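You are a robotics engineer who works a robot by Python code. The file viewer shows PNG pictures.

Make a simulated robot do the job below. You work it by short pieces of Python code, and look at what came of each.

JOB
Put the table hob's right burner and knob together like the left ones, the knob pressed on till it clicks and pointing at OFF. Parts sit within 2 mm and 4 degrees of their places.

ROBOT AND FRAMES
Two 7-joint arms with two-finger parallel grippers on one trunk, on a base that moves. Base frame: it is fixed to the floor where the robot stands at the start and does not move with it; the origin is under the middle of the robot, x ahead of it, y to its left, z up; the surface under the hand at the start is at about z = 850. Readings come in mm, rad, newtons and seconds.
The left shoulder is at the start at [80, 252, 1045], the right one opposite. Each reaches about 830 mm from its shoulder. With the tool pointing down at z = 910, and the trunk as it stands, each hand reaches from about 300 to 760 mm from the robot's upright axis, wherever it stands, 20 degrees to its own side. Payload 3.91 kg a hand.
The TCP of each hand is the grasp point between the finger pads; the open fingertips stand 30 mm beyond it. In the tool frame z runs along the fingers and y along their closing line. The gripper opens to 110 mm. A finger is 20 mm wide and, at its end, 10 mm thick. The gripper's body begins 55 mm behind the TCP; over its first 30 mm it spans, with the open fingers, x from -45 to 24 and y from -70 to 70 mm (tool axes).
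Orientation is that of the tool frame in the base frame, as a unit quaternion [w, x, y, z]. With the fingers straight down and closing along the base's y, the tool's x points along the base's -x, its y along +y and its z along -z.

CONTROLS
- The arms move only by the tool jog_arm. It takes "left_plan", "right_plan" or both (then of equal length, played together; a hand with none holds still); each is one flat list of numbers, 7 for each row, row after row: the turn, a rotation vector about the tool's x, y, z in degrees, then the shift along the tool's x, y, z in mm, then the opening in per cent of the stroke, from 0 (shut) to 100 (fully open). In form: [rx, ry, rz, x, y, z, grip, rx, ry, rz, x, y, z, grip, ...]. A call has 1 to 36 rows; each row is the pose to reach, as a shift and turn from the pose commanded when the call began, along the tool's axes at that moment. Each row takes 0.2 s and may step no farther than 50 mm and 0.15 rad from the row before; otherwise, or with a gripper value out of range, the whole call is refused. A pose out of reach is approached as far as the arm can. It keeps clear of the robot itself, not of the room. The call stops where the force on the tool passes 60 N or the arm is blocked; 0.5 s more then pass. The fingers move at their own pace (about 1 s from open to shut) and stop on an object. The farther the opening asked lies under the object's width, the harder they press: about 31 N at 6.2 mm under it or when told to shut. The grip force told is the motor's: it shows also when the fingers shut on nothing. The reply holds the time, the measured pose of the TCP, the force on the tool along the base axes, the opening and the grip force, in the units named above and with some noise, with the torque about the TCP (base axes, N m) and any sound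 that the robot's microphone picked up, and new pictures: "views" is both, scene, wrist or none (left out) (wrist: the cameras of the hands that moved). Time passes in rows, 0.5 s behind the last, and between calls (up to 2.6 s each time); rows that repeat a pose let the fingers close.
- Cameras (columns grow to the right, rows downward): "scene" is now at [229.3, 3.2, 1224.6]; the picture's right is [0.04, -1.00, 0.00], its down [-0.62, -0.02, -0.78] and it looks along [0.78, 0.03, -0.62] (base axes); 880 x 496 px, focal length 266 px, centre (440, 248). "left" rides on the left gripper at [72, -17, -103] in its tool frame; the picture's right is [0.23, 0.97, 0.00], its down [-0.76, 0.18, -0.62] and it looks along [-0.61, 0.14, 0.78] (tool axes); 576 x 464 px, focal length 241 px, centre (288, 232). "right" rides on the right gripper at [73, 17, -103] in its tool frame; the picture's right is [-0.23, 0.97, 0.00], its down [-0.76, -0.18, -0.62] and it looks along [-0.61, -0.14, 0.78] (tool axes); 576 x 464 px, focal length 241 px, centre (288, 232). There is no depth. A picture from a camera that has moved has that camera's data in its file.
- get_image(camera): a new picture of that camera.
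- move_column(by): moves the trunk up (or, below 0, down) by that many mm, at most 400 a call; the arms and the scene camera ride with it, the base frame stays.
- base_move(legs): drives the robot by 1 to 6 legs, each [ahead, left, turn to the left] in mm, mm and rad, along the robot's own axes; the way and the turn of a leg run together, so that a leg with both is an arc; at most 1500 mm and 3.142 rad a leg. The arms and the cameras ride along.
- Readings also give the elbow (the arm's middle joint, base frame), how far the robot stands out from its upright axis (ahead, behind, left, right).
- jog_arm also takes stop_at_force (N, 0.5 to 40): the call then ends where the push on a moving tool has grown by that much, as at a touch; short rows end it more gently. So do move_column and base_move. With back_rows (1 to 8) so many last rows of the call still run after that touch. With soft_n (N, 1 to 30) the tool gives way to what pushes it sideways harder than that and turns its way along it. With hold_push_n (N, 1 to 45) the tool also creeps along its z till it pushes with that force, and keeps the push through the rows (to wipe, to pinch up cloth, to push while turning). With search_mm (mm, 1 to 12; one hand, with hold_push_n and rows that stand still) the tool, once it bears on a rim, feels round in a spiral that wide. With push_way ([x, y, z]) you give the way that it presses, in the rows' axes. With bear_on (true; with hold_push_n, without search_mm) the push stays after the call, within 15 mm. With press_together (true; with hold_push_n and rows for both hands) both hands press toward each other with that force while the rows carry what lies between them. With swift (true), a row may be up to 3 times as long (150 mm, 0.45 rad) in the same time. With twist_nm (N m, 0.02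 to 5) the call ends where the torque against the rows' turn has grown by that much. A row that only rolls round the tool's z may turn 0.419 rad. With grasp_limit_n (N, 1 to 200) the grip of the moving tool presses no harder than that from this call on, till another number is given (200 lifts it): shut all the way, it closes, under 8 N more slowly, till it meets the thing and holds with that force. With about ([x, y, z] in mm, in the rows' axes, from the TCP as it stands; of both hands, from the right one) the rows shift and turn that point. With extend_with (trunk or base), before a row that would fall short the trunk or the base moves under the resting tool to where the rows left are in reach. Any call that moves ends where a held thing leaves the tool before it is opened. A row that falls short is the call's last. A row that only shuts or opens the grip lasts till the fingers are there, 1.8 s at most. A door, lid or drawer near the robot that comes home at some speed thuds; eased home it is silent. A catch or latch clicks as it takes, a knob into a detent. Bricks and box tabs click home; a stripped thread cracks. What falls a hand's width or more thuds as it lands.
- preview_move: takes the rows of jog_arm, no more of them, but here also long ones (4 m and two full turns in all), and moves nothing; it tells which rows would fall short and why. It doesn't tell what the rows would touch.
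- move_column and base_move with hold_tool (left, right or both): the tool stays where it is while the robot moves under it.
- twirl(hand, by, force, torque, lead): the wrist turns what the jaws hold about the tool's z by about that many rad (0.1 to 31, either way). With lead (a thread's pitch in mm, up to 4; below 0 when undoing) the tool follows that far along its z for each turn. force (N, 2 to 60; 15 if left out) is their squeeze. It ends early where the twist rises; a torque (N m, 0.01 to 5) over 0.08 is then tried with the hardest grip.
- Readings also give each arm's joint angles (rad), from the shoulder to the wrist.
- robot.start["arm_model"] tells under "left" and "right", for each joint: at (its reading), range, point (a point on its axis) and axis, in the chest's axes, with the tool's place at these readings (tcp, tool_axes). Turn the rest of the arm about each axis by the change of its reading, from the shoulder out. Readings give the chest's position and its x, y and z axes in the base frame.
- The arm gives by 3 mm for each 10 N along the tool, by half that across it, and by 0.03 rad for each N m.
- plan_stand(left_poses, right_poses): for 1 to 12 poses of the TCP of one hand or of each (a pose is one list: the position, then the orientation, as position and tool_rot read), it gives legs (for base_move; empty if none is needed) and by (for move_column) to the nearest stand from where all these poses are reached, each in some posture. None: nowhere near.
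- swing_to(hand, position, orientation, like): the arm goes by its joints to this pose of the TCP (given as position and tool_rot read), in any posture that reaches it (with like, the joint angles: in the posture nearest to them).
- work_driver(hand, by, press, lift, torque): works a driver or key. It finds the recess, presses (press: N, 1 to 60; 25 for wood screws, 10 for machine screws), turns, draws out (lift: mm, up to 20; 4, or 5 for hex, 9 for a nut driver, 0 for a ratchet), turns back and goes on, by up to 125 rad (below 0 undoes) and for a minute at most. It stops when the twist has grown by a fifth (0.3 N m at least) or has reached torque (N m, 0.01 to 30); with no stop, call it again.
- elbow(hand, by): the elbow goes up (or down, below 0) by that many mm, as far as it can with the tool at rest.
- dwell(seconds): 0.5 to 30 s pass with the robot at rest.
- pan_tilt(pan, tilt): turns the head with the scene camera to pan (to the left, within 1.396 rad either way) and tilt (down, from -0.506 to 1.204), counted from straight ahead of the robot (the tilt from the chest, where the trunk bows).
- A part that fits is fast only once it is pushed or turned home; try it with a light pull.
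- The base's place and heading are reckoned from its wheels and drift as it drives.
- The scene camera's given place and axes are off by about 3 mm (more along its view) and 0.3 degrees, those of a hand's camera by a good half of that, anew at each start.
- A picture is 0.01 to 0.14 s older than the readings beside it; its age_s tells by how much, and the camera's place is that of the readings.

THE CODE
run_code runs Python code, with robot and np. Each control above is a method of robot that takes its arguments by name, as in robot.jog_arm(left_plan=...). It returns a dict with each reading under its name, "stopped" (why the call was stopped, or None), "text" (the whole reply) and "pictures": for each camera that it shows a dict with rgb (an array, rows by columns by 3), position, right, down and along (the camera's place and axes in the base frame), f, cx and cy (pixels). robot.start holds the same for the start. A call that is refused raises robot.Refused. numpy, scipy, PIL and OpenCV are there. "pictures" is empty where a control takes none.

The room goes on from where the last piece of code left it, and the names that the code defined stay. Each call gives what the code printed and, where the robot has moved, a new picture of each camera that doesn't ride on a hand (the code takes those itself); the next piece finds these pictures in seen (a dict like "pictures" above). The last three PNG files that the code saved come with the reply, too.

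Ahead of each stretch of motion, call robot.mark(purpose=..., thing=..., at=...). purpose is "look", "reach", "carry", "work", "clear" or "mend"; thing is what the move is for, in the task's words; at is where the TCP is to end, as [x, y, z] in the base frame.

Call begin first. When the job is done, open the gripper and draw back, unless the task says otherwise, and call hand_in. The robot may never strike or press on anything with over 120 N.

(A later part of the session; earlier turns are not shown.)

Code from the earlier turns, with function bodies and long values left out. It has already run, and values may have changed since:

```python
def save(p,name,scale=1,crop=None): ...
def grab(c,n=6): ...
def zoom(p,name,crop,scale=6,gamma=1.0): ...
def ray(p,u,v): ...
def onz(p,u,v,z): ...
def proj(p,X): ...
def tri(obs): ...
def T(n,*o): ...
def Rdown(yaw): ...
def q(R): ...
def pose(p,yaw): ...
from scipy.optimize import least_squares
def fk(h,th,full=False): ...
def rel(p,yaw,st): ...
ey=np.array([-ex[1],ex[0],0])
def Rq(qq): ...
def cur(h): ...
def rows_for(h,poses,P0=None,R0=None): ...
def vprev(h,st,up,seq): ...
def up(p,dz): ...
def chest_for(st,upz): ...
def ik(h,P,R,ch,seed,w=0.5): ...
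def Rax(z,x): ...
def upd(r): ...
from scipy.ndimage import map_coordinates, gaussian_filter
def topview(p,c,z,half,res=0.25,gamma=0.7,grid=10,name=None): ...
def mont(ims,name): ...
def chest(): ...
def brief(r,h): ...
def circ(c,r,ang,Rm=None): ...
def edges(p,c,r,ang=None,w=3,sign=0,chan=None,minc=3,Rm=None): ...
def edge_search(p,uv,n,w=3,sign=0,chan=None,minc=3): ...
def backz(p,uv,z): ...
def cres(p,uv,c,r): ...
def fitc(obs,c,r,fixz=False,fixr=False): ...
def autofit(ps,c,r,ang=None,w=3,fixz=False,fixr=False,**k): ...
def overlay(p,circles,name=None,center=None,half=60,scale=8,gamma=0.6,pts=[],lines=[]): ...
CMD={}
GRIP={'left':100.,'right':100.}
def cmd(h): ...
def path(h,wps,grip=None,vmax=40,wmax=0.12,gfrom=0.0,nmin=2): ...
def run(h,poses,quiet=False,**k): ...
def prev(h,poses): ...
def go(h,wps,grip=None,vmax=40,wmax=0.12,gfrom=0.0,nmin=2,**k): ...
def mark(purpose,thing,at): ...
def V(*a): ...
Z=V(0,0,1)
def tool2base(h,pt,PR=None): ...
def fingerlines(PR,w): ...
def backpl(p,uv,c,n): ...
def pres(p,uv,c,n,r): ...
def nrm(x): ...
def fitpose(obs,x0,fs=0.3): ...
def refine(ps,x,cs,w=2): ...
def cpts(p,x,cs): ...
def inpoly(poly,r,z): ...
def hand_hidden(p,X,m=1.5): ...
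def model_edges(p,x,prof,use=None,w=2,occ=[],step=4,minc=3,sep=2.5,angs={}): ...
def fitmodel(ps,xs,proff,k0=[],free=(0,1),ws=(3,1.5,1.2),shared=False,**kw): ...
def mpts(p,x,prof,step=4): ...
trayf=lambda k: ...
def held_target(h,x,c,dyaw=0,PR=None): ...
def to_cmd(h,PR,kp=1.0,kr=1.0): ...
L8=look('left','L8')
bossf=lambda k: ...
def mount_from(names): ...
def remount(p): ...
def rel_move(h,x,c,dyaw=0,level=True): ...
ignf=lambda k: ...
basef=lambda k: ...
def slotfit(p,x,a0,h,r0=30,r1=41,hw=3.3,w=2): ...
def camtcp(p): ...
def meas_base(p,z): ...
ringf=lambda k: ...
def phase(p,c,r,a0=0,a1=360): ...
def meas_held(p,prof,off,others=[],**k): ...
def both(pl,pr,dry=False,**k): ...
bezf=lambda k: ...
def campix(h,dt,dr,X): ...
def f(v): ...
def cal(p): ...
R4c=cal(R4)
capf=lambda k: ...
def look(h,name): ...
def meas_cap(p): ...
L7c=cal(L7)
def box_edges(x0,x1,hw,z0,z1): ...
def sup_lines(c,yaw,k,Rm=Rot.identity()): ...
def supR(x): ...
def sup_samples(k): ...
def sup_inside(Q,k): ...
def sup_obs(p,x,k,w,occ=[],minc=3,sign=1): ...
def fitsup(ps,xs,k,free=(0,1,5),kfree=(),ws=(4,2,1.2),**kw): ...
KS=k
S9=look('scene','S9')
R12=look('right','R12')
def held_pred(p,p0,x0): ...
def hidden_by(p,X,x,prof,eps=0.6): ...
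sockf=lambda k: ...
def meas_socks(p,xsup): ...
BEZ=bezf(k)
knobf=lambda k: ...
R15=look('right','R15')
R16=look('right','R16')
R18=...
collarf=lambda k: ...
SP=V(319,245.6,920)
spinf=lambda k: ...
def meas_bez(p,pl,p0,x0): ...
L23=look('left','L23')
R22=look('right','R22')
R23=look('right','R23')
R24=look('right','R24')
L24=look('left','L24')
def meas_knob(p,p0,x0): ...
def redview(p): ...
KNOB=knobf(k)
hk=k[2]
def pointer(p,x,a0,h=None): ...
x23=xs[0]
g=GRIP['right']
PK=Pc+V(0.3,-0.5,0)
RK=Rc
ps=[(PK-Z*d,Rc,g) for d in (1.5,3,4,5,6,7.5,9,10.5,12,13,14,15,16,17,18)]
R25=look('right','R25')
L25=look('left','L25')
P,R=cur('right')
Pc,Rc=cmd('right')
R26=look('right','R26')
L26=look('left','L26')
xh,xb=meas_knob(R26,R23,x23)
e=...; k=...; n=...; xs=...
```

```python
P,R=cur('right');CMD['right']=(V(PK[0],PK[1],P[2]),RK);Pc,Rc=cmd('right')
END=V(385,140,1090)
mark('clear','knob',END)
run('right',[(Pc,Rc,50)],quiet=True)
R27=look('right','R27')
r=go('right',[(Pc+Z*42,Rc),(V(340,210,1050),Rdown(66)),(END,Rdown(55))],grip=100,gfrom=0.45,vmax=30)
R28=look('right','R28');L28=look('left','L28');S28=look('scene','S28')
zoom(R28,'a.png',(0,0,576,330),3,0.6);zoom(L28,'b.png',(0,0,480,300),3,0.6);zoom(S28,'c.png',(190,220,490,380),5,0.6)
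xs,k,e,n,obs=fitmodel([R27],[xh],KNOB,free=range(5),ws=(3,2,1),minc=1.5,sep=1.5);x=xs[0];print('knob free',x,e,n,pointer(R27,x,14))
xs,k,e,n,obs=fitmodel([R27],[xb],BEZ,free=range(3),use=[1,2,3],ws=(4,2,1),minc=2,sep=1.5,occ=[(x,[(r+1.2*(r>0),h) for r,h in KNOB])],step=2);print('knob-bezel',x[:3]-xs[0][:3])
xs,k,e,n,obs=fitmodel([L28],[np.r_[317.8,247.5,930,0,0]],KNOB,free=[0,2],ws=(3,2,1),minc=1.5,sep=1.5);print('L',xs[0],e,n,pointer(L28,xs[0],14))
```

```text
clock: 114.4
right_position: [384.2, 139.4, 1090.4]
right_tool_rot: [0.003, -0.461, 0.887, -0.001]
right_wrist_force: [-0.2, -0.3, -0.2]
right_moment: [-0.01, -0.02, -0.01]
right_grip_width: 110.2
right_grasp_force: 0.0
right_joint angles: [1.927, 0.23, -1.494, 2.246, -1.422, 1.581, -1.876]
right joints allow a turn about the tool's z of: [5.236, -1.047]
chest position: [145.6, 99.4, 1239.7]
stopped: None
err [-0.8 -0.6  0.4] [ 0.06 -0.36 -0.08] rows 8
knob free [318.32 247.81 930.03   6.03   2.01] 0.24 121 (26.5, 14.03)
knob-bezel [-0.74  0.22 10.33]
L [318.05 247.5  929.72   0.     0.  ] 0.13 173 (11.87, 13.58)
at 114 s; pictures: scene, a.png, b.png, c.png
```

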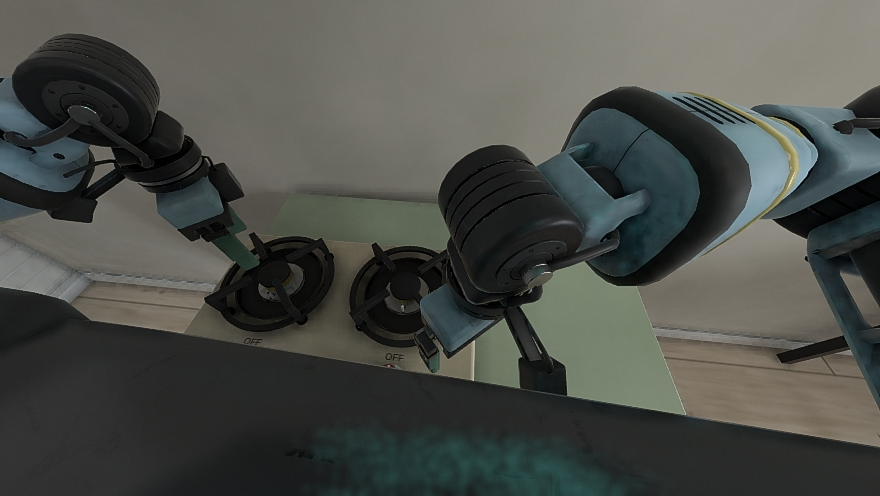

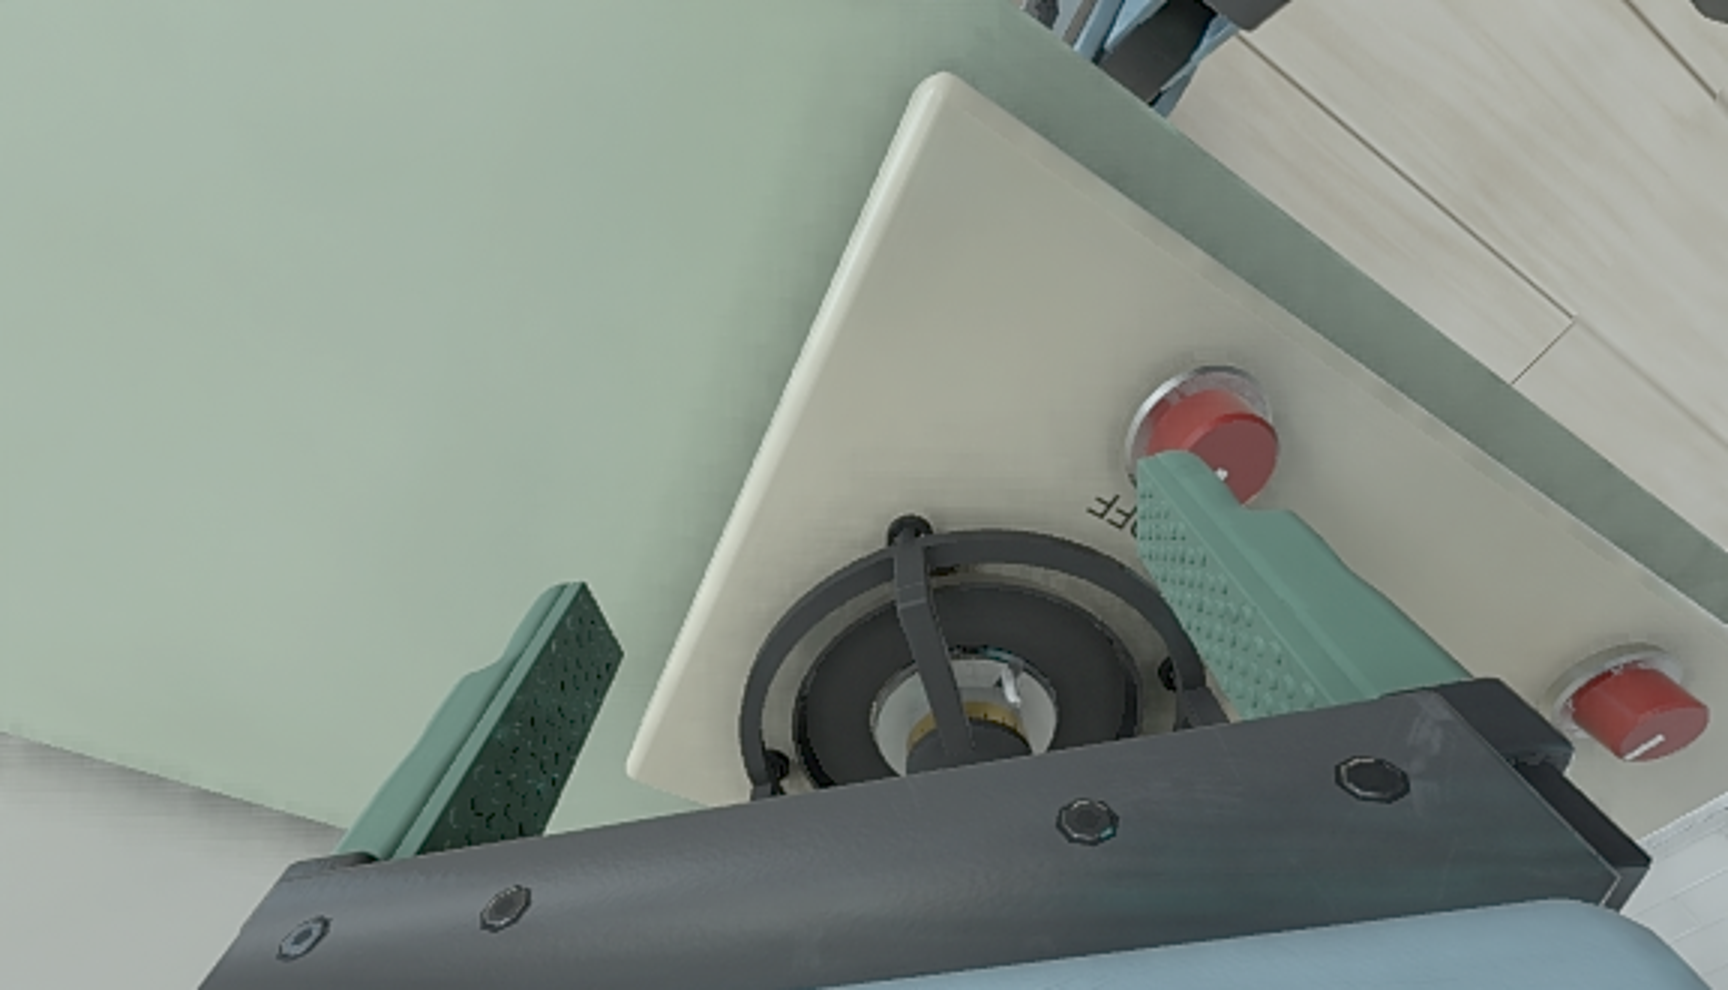

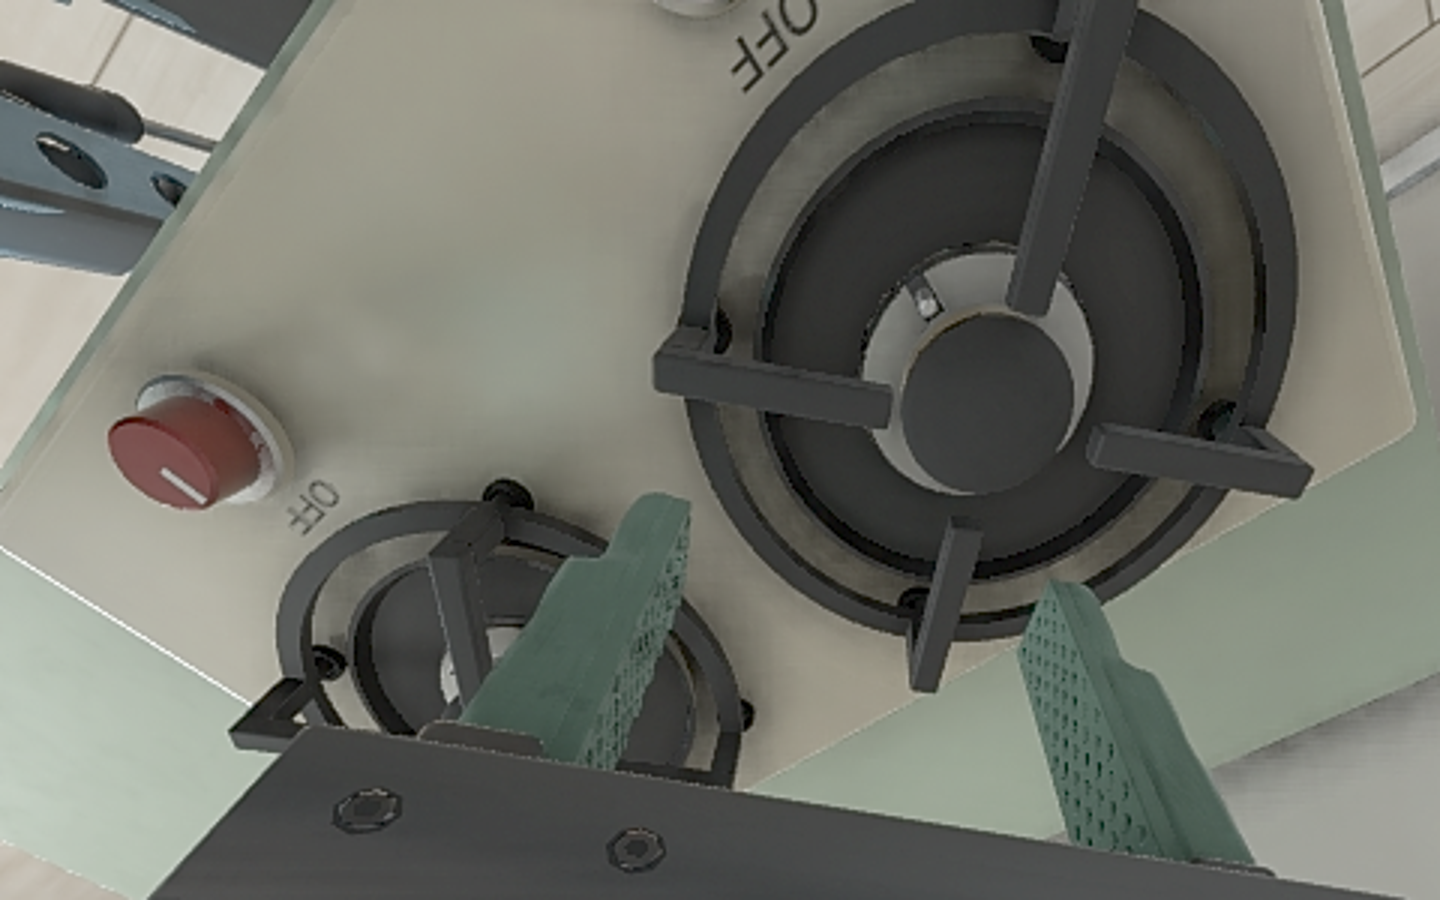

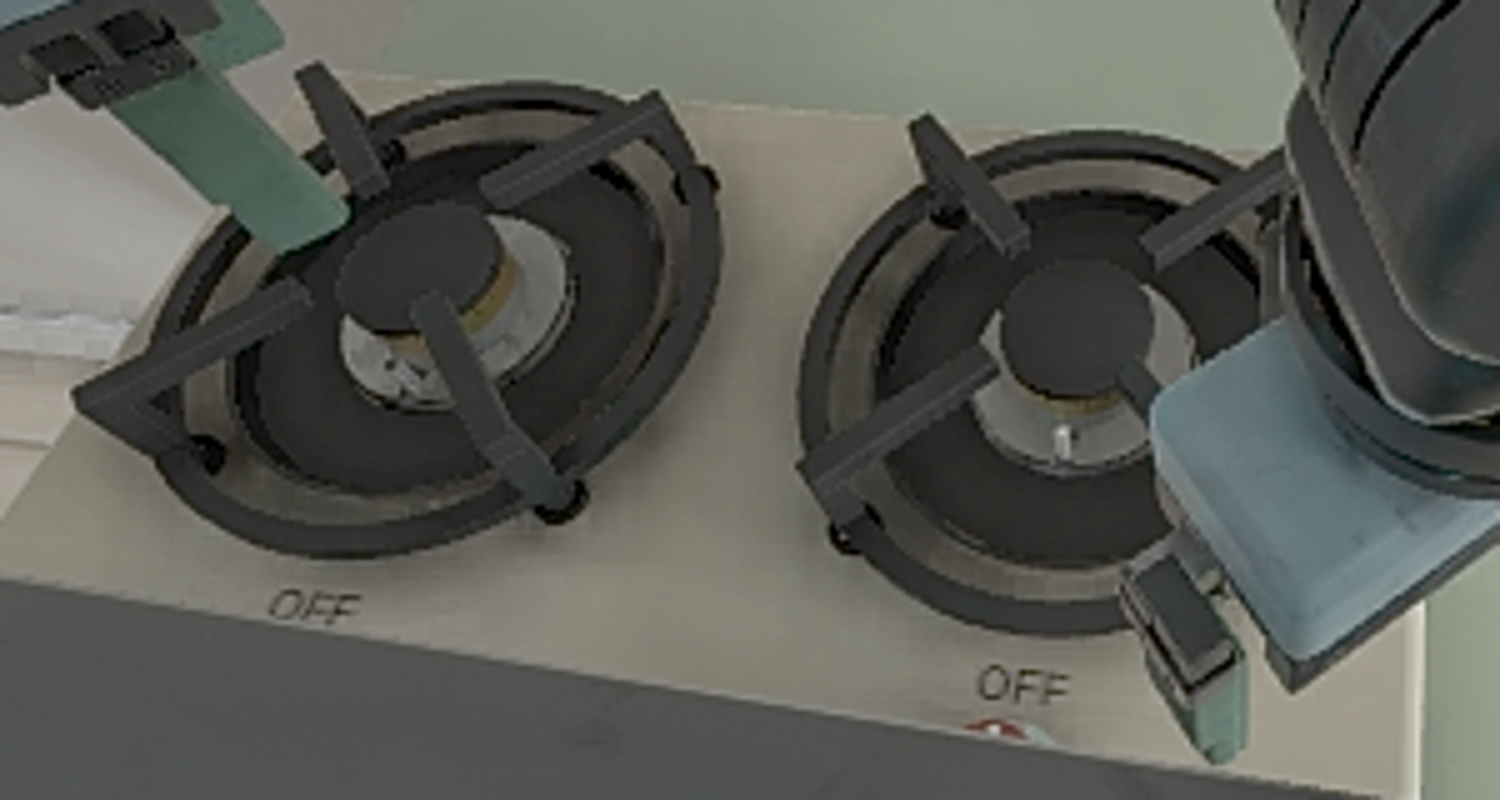

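```python
xs,k,e,n,obs=fitmodel([R27],[held_pred(R27,R26,xh)],KNOB,free=range(3),ws=(1.5,1),minc=1.5,sep=1.5);x=xs[0];print('R27',x,e,n,pointer(R27,x,14))
xs,k,e,n,obs=fitmodel([R27],[x],KNOB,free=range(5),ws=(1.2,1),minc=1.5,sep=1.5);print('R27 5',xs[0],e,n,pointer(R27,xs[0],14))
xs,k,e,n,obs=fitmodel([L28],[np.r_[318,247.5,929.7,0,0]],KNOB,free=range(5),ws=(1.5,1),minc=1.5,sep=1.5);print('L28 5',xs[0],e,n,pointer(L28,xs[0],14))
mont([overlay(R26,[],center=(285,180),half=55,scale=7),overlay(R27,[],center=(285,180),half=55,scale=7,pts=mpts(R27,x,KNOB))],'a.png')
for nm,p,c,ang in [('left L7',L7c,V(409.7,538,920),(215,300)),('left L8',cal(L8),V(408.5,538,920),(255,310)),('right R12',R12,V(472.7,283,921.5),(50,170)),('right R15',R15,V(472.8,283.6,921.2),(50,170))]:
    a=np.arange(*ang,2.);res=[]
    x,e,n,_=autofit([p],c+Z*21.2,29,ang=a,fixz=True,fixr=True,w=2.5,chan=(1,0,-1),sign=-1);cc=x[:3]
    ed=edges(p,cc+Z*12.5,29.4,a,w=2.5,chan=(1,0,-1),sign=1)
    z=least_squares(lambda v:cres(p,ed,cc+Z*v[0],29.4),[12.],loss='cauchy',f_scale=0.3).x[0]
    print(nm,cc,e,n,'cap underside above crown bottom',round(z,2),len(ed))
```

```text
R27 [318.56 245.17 931.97  -0.38   0.06] 0.37 98 (20.41, 13.94)
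R27 5 [318.29 247.21 930.13   3.31   3.05] 0.2 87 (24.36, 14.64)
L28 5 [318.06 246.39 928.55   0.28  -0.1 ] 0.1 176 (11.8, 13.76)
left L7 [409.72 537.23 941.2 ] 0.01 43 cap underside above crown bottom 12.79 35
left L8 [407.74 535.63 941.2 ] 0.06 28 cap underside above crown bottom 12.65 25
right R12 [473.11 282.82 942.7 ] 0.11 60 cap underside above crown bottom 13.95 51
right R15 [473.13 283.33 942.4 ] 0.1 60 cap underside above crown bottom 13.82 49
at 114 s; pictures: a.png
```

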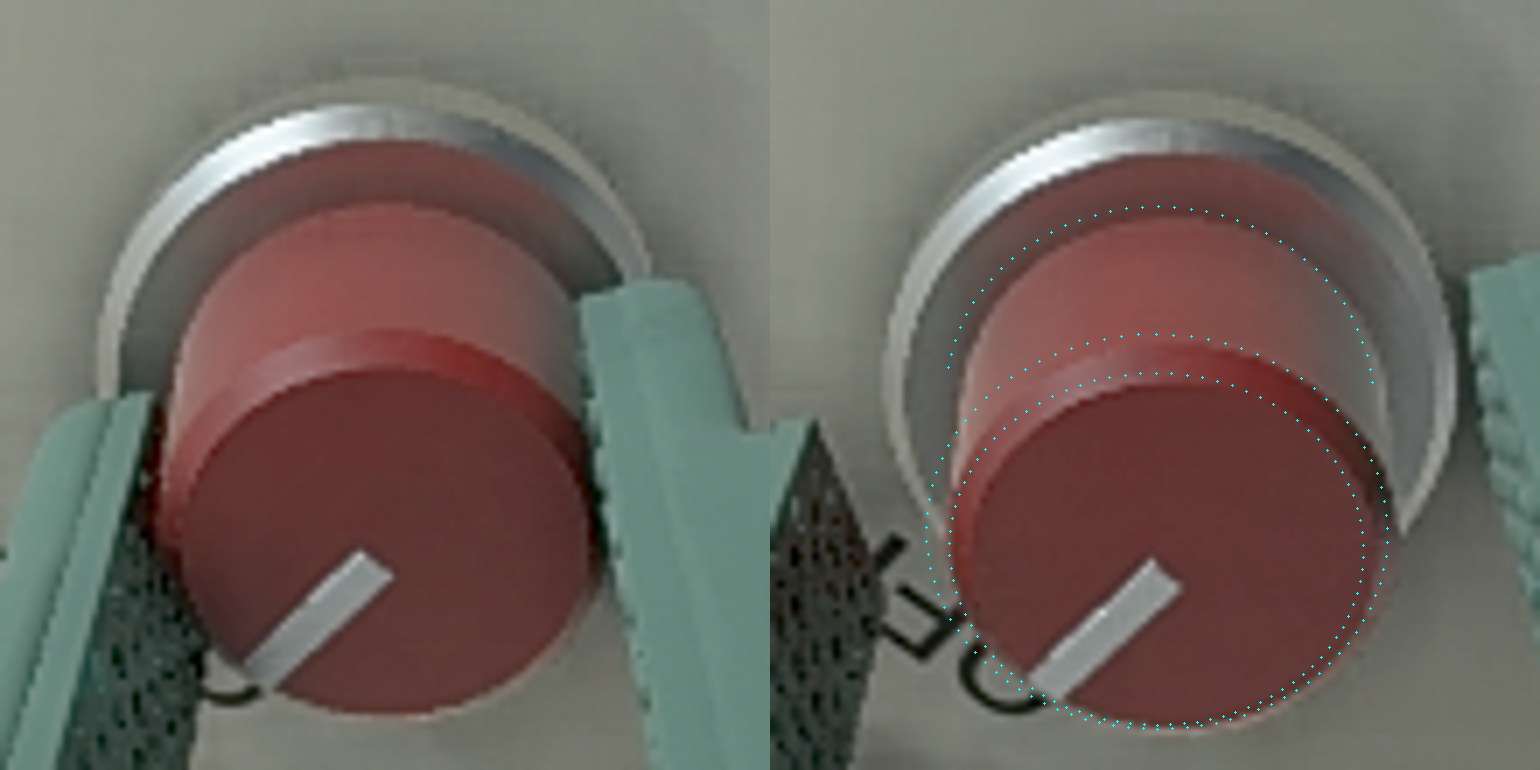

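```python
xs,k,e,n,obs=fitmodel([R27],[np.r_[317.6,246.8,930.5,0,0]],KNOB,free=range(3),ws=(2,1),minc=1.5,sep=1.5);xs,k,e,n,obs=fitmodel([R27],xs,KNOB,free=range(5),ws=(1.2,1),minc=1.5,sep=1.5);print('R27',xs[0],e,n,pointer(R27,xs[0],14))
for nm,p,c,a in [('right R28',R28,V(472,284,920),np.r_[np.arange(175,222,2.),np.arange(255,290,2.)]),('right S9',S9,V(468,283,920),np.arange(150,255,2.)),('left S9',S9,V(405.5,535,920),np.r_[np.arange(195,222,2.),np.arange(255,300,2.)])]:
    x,e,n,_=autofit([p],c+Z*21.2,29,ang=a,fixz=True,fixr=True,w=2.5,chan=(1,0,-1),sign=-1);cc=x[:3]
    ed=edges(p,cc+Z*12.5,29.4,a,w=2.5,chan=(1,0,-1),sign=1)
    z=least_squares(lambda v:cres(p,ed,cc+Z*v[0],29.4),[12.],loss='cauchy',f_scale=0.3).x[0]
    print(nm,cc,e,n,round(z,2),len(ed))
for nm,c in [('right',SP),('left',SP+ey*260)]:
    xk0=np.r_[c+Z*10,0,0]
    xs,k,e,n,obs=fitmodel([R28],[xk0],KNOB,ws=(3,2,1),minc=3,sep=1.5);a=xs[0]
    xs,k,e2,n2,obs=fitmodel([R28],[a-[0,0,10,0,0]],BEZ,use=[2,3],ws=(1.5,1),minc=3,sep=1.0,occ=[(a,[(r+1.2*(r>0),h) for r,h in KNOB])]);print(nm,a[:3],e,n,'knob-bezel',a[:3]-xs[0][:3],e2,n2)
print('left pointer',pointer(R28,a,14))
print(fitsup([R28],[np.r_[472,284,920,0,0,-30.9]],KS,free=range(6))[0],fitsup([L28],[np.r_[471,285,920,0,0,-30.9]],KS,free=range(6))[0],fitsup([L28],[np.r_[408.7,535.7,920,0,0,-30.9]],KS,free=range(6))[0])
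```

```text
R27 [318.51 247.35 929.53  -0.57   0.19] 0.13 179 (13.42, 13.69)
right R28 [475.03 285.26 941.2 ] 0.09 40 12.58 42
right S9 [468.48 282.26 941.2 ] 0.11 53 14.23 51
left S9 [403.54 537.31 941.2 ] 0.1 33 12.55 37
right [320.2  246.29 930.  ] 0.13 86 knob-bezel [-0.1  -0.32 10.  ] 0.11 74
left [256.74 499.35 930.  ] 0.18 147 knob-bezel [ 0.28 -1.49 10.  ] 0.14 87
left pointer (16.43, 15.02)
[array([473.54, 284.22, 920.62,  -0.93,   0.38, -31.06])] [array([471.77, 282.05, 918.71,  -0.45,  -0.05, -31.23])] [array([408.74, 535.69, 919.33,  -0.06,  -0.03, -31.05])]
at 114 s; pictures: none, as the robot has not moved
```

Request:
hand_in()

```text
Handed in.
```

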